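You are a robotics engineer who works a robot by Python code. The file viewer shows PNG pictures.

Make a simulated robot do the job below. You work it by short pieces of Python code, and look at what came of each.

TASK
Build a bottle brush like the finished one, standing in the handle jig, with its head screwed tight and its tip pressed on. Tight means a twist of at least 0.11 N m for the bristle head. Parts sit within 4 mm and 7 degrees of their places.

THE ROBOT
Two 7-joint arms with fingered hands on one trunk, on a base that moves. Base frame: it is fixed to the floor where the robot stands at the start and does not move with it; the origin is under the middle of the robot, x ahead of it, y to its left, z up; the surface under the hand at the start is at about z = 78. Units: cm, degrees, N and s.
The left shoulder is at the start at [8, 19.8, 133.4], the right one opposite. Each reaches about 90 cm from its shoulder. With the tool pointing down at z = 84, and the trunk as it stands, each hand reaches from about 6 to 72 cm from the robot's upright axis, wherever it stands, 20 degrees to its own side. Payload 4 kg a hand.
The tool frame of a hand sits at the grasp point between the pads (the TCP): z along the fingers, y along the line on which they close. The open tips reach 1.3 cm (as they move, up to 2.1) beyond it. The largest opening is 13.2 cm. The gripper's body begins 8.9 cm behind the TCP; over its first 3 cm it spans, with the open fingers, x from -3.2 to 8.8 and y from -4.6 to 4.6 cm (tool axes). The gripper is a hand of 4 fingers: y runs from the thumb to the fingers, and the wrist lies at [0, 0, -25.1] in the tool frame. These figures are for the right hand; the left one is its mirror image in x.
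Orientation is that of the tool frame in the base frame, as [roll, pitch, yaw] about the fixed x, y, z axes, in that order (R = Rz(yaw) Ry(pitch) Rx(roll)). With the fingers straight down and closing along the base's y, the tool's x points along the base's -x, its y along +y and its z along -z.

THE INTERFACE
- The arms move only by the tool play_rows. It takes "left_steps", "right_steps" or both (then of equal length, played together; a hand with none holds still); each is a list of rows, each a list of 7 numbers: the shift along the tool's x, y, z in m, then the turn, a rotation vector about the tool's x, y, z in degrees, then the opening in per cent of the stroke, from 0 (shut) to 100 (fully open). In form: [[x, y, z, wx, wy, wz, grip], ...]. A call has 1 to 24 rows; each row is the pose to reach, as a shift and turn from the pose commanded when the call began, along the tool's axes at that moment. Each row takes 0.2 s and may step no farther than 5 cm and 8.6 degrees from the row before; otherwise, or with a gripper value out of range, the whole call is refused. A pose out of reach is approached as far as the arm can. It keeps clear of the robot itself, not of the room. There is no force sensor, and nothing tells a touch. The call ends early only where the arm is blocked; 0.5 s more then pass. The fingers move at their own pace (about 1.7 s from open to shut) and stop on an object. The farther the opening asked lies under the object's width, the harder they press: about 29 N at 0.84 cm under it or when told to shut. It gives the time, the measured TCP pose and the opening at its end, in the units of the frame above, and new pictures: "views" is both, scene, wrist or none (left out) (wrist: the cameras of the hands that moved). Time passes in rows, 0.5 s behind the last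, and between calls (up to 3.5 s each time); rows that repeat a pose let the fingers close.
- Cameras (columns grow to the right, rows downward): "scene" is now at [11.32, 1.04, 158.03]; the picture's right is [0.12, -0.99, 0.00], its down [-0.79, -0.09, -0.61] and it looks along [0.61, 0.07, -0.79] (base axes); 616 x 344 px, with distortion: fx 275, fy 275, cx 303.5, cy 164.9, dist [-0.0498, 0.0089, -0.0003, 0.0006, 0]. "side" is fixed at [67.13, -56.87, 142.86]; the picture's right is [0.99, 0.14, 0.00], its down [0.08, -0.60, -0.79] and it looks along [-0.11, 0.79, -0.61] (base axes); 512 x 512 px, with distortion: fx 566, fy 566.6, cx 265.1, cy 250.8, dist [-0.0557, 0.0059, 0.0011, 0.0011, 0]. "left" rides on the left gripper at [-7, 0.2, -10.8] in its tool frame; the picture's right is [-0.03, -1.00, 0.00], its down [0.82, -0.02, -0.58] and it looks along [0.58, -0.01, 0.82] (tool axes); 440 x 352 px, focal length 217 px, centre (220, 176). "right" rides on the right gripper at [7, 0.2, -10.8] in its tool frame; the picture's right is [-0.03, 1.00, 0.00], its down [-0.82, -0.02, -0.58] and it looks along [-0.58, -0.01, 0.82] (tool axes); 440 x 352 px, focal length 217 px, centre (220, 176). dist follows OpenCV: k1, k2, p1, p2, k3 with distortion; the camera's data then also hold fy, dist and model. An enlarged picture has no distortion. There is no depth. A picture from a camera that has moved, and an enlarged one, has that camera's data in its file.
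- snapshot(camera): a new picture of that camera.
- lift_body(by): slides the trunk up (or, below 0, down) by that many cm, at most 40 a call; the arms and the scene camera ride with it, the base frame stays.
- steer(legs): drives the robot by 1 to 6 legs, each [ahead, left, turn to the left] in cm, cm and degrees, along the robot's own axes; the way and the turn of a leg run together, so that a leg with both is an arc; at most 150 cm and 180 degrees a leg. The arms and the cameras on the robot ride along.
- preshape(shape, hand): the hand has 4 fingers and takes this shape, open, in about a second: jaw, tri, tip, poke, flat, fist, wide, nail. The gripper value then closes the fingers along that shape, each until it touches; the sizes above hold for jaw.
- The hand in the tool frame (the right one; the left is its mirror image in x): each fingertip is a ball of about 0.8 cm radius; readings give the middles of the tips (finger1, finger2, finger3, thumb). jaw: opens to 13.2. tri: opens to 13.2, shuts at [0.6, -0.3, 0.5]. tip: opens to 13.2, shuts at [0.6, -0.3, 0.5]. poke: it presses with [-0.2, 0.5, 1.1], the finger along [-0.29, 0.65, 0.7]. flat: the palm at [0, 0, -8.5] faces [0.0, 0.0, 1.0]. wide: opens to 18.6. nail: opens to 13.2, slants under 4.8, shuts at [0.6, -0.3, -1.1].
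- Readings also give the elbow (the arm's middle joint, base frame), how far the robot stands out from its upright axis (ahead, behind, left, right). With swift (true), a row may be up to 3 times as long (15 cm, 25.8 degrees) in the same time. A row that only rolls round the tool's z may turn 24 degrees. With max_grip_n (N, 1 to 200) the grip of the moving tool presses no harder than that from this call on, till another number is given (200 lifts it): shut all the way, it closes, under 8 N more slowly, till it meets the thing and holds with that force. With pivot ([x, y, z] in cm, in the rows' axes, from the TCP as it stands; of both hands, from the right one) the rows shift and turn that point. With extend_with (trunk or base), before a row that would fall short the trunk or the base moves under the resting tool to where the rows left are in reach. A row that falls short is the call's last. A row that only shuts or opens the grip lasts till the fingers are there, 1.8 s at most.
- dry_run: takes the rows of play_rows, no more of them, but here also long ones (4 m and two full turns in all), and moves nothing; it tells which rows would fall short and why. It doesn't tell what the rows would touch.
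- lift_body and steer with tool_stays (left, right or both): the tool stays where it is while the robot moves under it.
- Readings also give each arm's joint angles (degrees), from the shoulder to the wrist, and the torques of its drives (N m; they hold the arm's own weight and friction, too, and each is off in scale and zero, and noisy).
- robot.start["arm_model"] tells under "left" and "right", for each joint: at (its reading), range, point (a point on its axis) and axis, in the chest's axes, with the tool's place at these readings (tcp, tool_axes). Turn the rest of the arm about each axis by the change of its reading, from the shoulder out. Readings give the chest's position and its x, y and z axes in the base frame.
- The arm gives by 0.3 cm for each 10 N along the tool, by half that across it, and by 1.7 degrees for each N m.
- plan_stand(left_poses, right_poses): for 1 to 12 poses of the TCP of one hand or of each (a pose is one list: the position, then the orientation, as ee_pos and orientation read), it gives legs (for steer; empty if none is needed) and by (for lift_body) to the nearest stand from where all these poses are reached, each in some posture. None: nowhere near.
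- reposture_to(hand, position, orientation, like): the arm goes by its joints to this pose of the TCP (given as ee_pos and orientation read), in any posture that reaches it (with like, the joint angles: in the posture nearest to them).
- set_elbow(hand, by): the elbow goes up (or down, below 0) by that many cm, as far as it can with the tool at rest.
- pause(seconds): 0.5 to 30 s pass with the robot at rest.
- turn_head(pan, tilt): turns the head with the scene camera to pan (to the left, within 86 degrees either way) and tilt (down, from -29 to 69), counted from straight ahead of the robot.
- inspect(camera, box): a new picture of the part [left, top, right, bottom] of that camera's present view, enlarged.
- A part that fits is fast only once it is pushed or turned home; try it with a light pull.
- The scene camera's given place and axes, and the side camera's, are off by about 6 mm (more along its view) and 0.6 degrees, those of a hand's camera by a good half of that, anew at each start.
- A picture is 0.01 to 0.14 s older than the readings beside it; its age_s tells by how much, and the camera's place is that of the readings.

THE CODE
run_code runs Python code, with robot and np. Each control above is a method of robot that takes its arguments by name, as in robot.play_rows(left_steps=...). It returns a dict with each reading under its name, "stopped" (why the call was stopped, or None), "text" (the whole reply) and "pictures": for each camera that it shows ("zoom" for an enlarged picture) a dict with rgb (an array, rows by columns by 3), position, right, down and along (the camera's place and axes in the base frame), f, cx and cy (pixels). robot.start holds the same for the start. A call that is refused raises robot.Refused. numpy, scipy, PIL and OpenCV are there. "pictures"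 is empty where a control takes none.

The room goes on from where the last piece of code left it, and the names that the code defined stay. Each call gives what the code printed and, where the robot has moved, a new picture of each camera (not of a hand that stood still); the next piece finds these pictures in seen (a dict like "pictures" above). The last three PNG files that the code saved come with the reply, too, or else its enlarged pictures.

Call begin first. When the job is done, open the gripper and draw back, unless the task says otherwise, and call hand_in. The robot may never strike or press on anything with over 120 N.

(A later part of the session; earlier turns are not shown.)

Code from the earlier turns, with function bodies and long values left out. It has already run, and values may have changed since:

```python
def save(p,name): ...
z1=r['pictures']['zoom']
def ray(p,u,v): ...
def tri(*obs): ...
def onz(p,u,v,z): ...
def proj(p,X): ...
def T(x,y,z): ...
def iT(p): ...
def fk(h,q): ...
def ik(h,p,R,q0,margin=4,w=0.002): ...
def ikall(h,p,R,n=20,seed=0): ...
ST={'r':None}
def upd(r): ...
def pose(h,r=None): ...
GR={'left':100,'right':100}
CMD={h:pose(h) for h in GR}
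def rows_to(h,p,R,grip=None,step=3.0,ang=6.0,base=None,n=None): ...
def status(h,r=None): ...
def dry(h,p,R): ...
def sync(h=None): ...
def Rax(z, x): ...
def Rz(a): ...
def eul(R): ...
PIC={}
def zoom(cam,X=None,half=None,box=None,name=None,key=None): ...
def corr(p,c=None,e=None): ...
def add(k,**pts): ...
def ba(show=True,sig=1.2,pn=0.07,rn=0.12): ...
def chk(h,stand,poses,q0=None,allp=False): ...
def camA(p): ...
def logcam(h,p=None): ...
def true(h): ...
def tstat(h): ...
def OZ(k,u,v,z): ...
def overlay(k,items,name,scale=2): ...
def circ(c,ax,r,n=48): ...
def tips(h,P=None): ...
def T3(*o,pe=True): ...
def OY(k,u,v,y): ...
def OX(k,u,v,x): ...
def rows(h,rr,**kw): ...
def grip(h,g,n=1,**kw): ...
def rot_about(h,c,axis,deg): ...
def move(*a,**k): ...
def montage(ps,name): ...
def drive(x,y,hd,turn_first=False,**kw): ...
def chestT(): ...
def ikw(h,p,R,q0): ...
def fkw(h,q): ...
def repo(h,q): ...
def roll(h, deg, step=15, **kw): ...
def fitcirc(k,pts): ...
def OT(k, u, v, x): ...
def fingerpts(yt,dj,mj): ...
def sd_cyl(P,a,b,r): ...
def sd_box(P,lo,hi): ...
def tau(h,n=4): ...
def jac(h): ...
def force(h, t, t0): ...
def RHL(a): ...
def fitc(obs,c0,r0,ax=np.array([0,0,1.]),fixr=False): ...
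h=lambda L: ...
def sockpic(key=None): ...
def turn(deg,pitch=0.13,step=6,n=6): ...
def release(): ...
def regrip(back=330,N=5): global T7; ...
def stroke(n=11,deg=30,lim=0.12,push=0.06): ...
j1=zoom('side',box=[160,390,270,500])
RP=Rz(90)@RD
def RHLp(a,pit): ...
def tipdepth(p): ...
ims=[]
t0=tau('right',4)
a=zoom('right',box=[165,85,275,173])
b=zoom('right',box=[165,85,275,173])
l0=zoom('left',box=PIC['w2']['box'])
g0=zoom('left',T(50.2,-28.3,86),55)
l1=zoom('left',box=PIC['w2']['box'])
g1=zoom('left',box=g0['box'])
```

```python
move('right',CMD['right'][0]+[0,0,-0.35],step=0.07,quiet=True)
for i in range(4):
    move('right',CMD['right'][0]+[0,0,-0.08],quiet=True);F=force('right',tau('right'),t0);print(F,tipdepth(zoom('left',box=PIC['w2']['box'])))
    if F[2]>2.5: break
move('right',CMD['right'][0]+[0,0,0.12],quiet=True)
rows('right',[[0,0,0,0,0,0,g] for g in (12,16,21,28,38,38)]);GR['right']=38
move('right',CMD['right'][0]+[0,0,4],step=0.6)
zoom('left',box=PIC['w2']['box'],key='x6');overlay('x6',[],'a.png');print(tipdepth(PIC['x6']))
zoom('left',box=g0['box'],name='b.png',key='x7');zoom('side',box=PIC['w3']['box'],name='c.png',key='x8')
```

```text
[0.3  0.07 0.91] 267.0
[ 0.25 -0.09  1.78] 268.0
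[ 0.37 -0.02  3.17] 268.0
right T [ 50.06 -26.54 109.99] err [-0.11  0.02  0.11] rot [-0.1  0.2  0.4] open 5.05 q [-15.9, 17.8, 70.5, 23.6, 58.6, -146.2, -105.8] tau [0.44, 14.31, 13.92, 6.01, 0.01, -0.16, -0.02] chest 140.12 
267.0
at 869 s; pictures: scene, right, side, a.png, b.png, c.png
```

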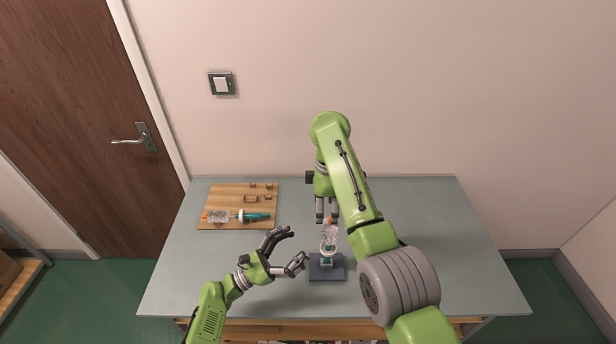

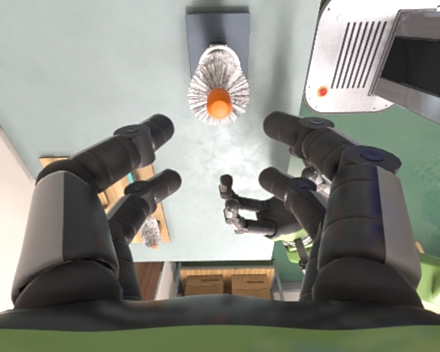

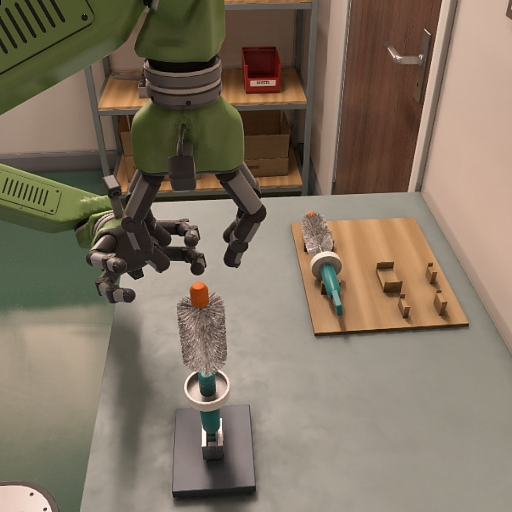

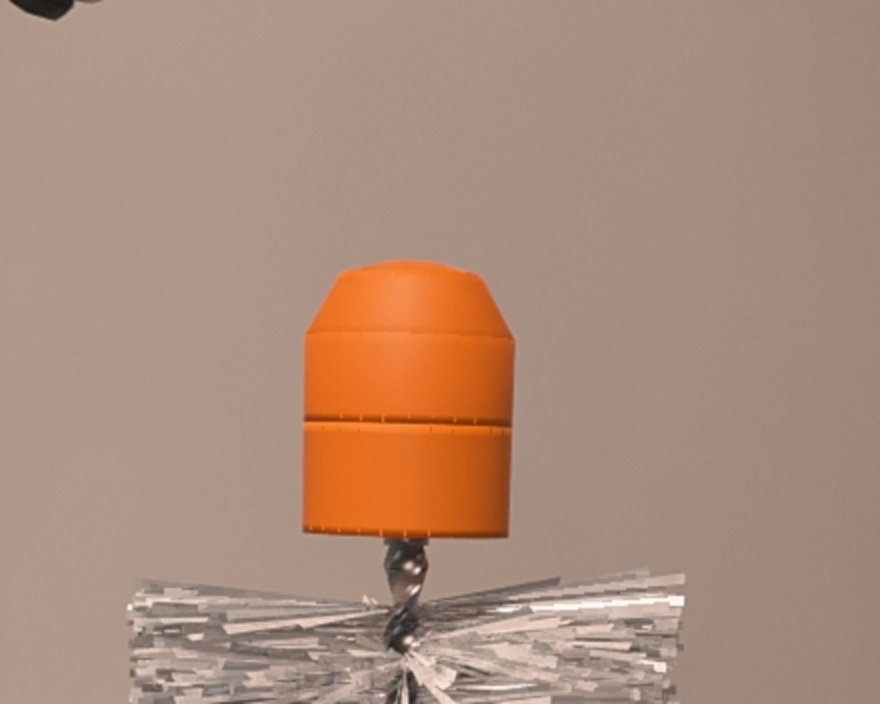

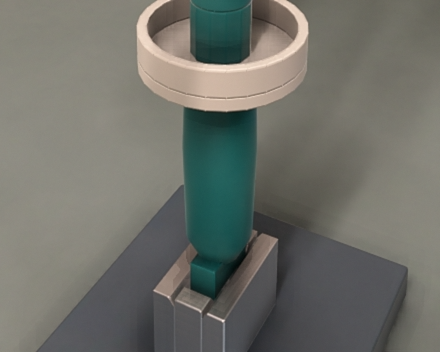

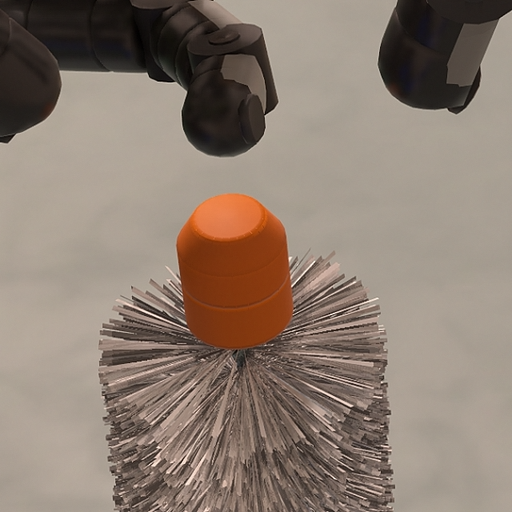

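```python
move('right',T(50.2,-28.36,109.5),RP,step=0.8,quiet=True)
move('right',T(50.2,-28.36,100.8),RP,step=0.8)
T7=tau('right',20);print('zero',T7[6])
grip('right',13,5,max_grip_n=5);upd(robot.pause(seconds=0.7));print(ST['r']['right_opening'],ST['r']['right_fingertips'])
move('right',CMD['right'][0]+[0,0,-0.08],quiet=True)
bx=[180,85,254,144];ims=[zoom('left',box=bx)];tot=0
for i in range(8):
    m=turn(3,pitch=0.0,step=1.5,n=14);tot+=3
    if m>0.15: break
t=tau('right',20);print('turned',tot,'twist',t[6]-T7[6]);ims.append(zoom('left',box=bx));montage(ims,'a.png')
zoom('side',box=[160,390,270,500],name='b.png')
```

```text
right T [ 50.36 -28.34 100.87] err [0.16 0.02 0.07] rot [-0.1  0.2  0.4] open 5.05 q [-13.8, 13.4, 57.8, 33.7, 48.6, -132.6, -117.8] tau [0.19, 13.97, 14.31, 6.7, -0.08, 0.01, 0.03] chest 140.12 
zero 0.0014999999999999998
2.7 [[1.79, 1.88, 0.34], [-1.8, 2.05, 0.56], [-1.84, -2.09, 0.47], [1.86, -1.96, 0.4]]
q7 -115.1 M 0.008 F [-0.3  -0.18  1.74] err [-0.02  0.03  0.02] [ 0.1 -0.   0.4] open 2.71 
q7 -112.4 M 0.069 F [-0.55 -0.07  0.97] err [-0.09 -0.07  0.12] [0.02 0.2  0.5 ] open 2.77 
q7 -109.5 M 0.106 F [-1.18 -0.09  0.06] err [-0.01 -0.04  0.15] [-0.13 -0.18  0.3 ] open 2.6 
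q7 -106.9 M 0.189 F [-1.75  0.16  0.26] err [-0.02 -0.05  0.16] [-0.1   0.02  0.6 ] open 2.6 
turned 12 twist 0.186
at 925 s; pictures: scene, right, side, a.png, b.png
```

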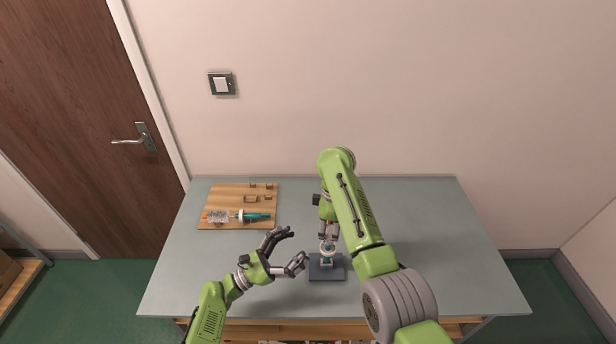

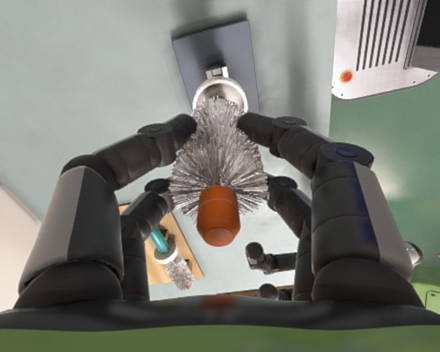

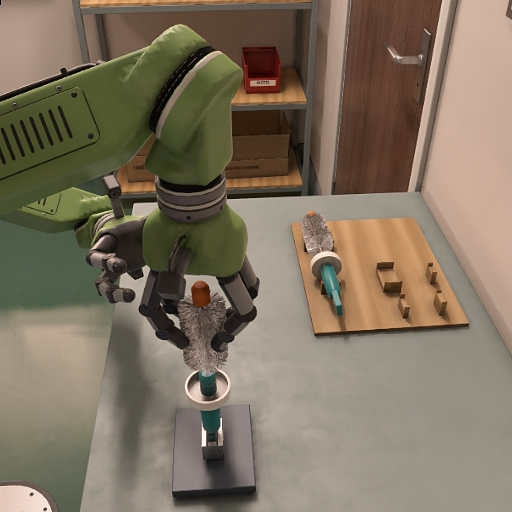

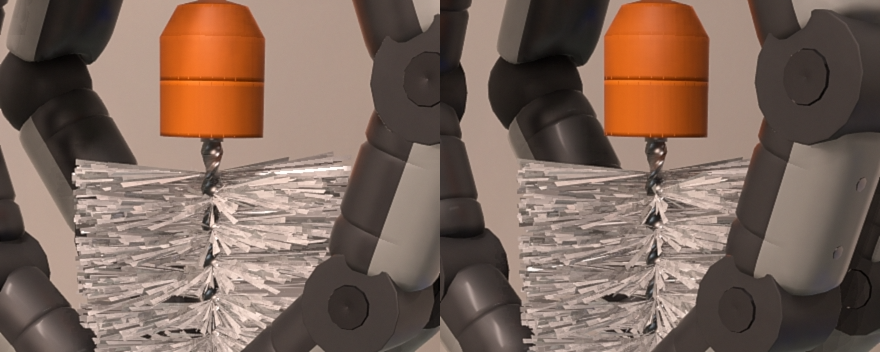

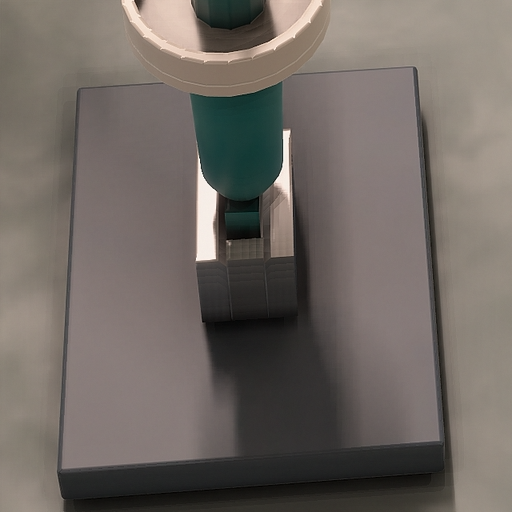

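```python
rows('right',[[0,0,0,0,0,0,g] for g in (22,26,32,38,38)]);GR['right']=38
upd(robot.pause(seconds=1))
move('right',CMD['right'][0]+[0,0,11],step=0.8)
zoom('left',box=PIC['w2']['box'],key='y1');print('tip bottom row',tipdepth(PIC['y1']),'(seated was 267)')
zoom('left',box=g0['box'],key='y2');montage([PIC['x7'],PIC['y2'],PIC['y1']],'a.png')
zoom('side',box=[160,390,270,500],key='y3');montage([j1,PIC['y3']],'b.png')
```

```text
right T [ 50.15 -28.28 111.76] err [-0.05  0.08  0.04] rot [-0.12 -0.08  0.2 ] open 5.11 q [-14.0, 18.0, 75.1, 20.0, 60.6, -148.7, -93.5] tau [-0.12, 15.01, 14.18, 5.9, -0.12, -0.08, -0.03] chest 139.95 
tip bottom row 268.0 (seated was 267)
at 931 s; pictures: scene, right, side, a.png, b.png
```

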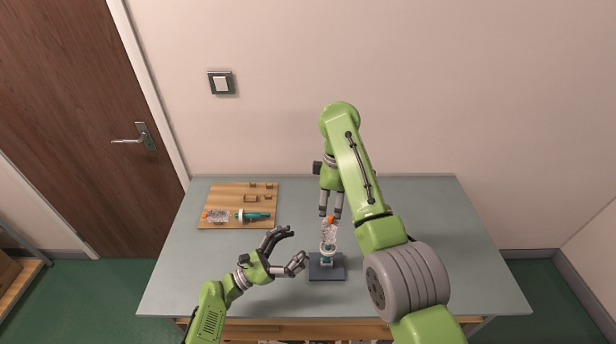

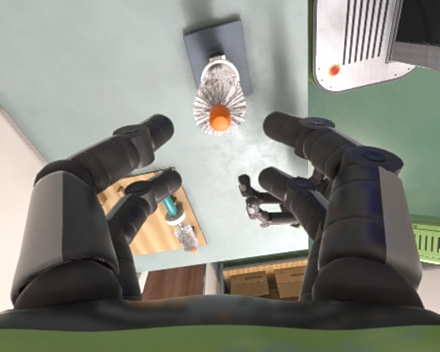

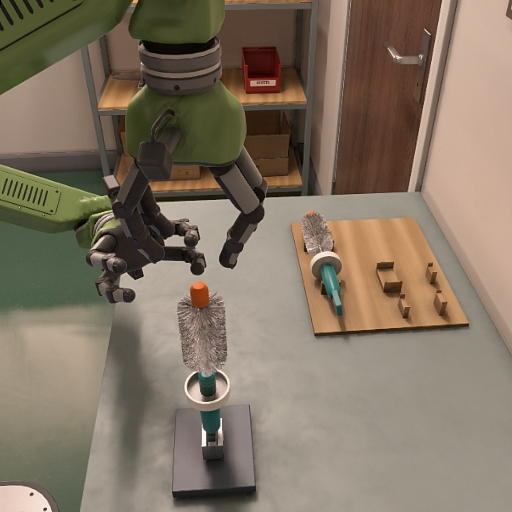

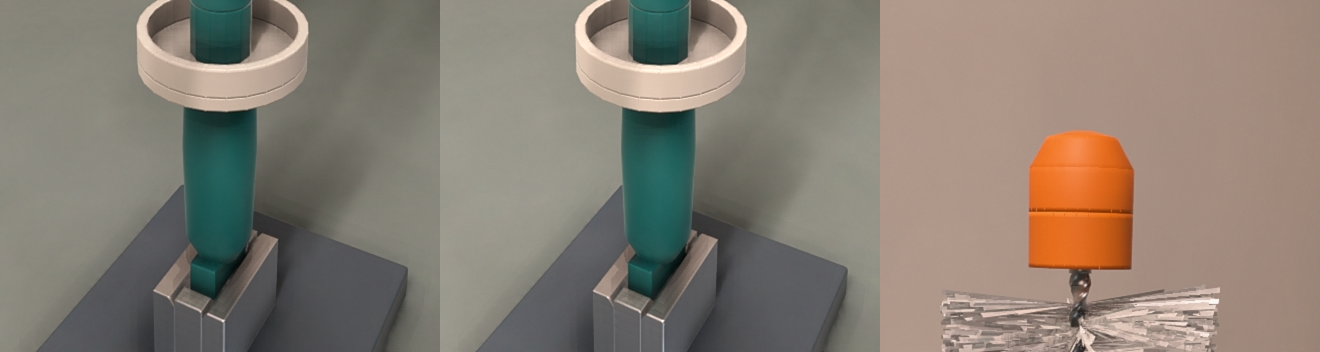

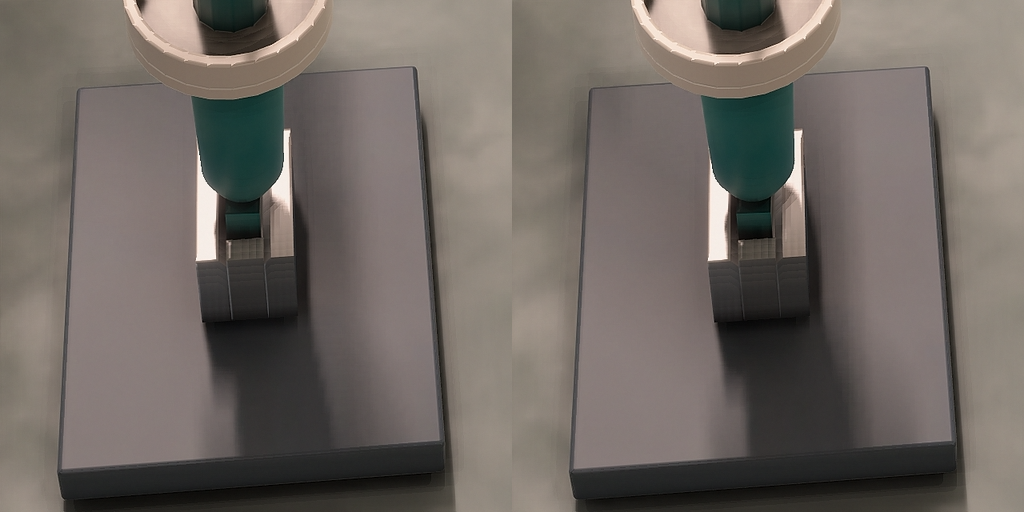

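```python
move('right',T(48,-47,113),step=2)
p,R=CMD['left'];move('left',p+T(0,8,2),step=1.5)
b=ST['r']['robot x, y, heading'];upd(robot.steer(legs=[[-15,0,0]]));sync()
grip('right',100,3);grip('left',100,3)
zz=zoom('side',box=[285,190,475,350],key='z1c');montage([z1,zz],'a.png')
zoom('side',T(50.2,-28.3,93),125,name='b.png',key='fin')
zoom('scene',T(50.2,-28.3,92),70,name='c.png')
print('board corners now',OZ('z1c',78,429,78.85),OZ('z1c',494,399,78.85),'start',OZ('z1',80,433,78.85),OZ('z1',498,408,78.85))
```

```text
right T [ 47.92 -46.95 112.99] err [-0.08  0.05 -0.01] rot [0.02 0.1  0.3 ] open 5.11 q [7.5, 8.1, 86.3, 20.8, 65.3, -154.1, -110.4] tau [-0.43, 13.2, 13.52, 6.46, -0.11, -0.07, 0.04] chest 140.23 
left T [ 45.08 -10.31 102.82] err [ 0.04  0.27 -0.18] rot [ 0.06 -0.32 -0.05] open 7.14 q [19.7, -8.7, 41.4, 32.1, 145.6, -110.4, 8.9] tau [-0.23, 9.07, 9.62, 5.61, 1.3, 0.38, -0.04] chest 140.23 
board corners now [65.94 -9.72 78.85] [90.77 -9.36 78.85] start [ 66.01 -10.04  78.85] [ 90.73 -10.1   78.85]
at 941 s; pictures: scene, right, left, side, a.png, b.png, c.png
```

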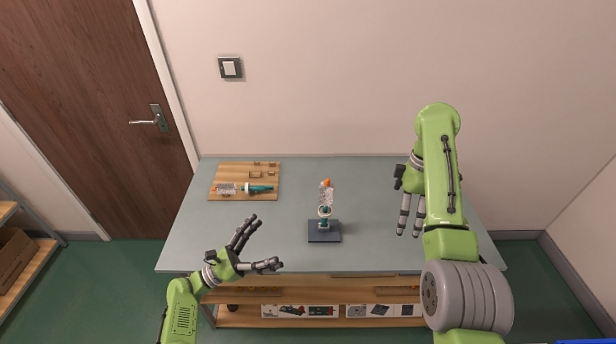

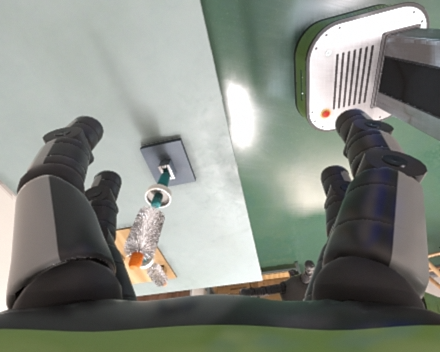

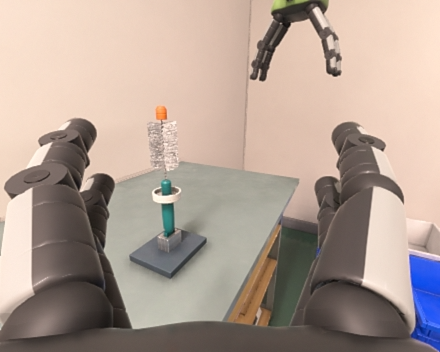

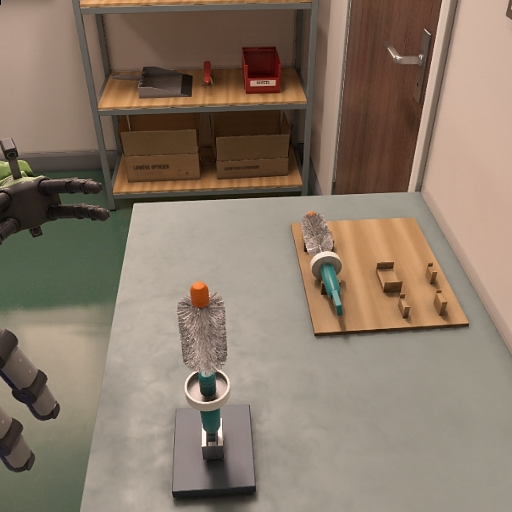

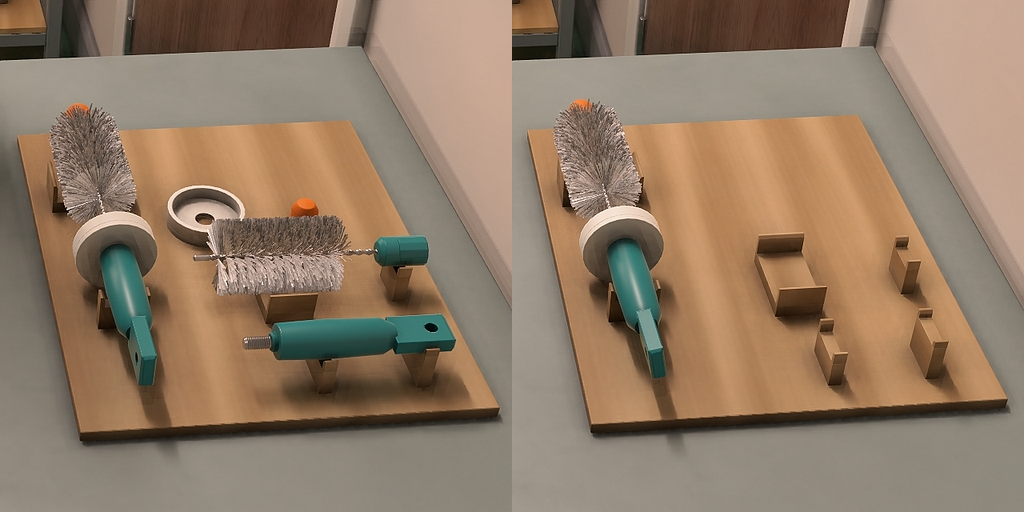

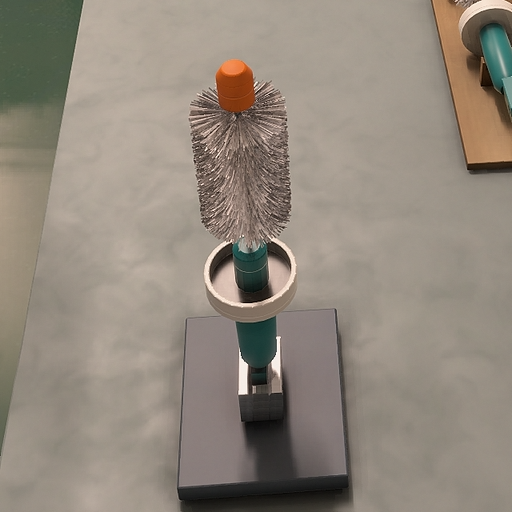

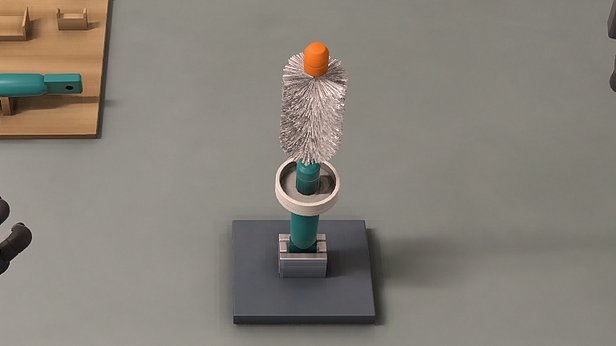

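Request:
hand_in()

```text
Handed in.
```

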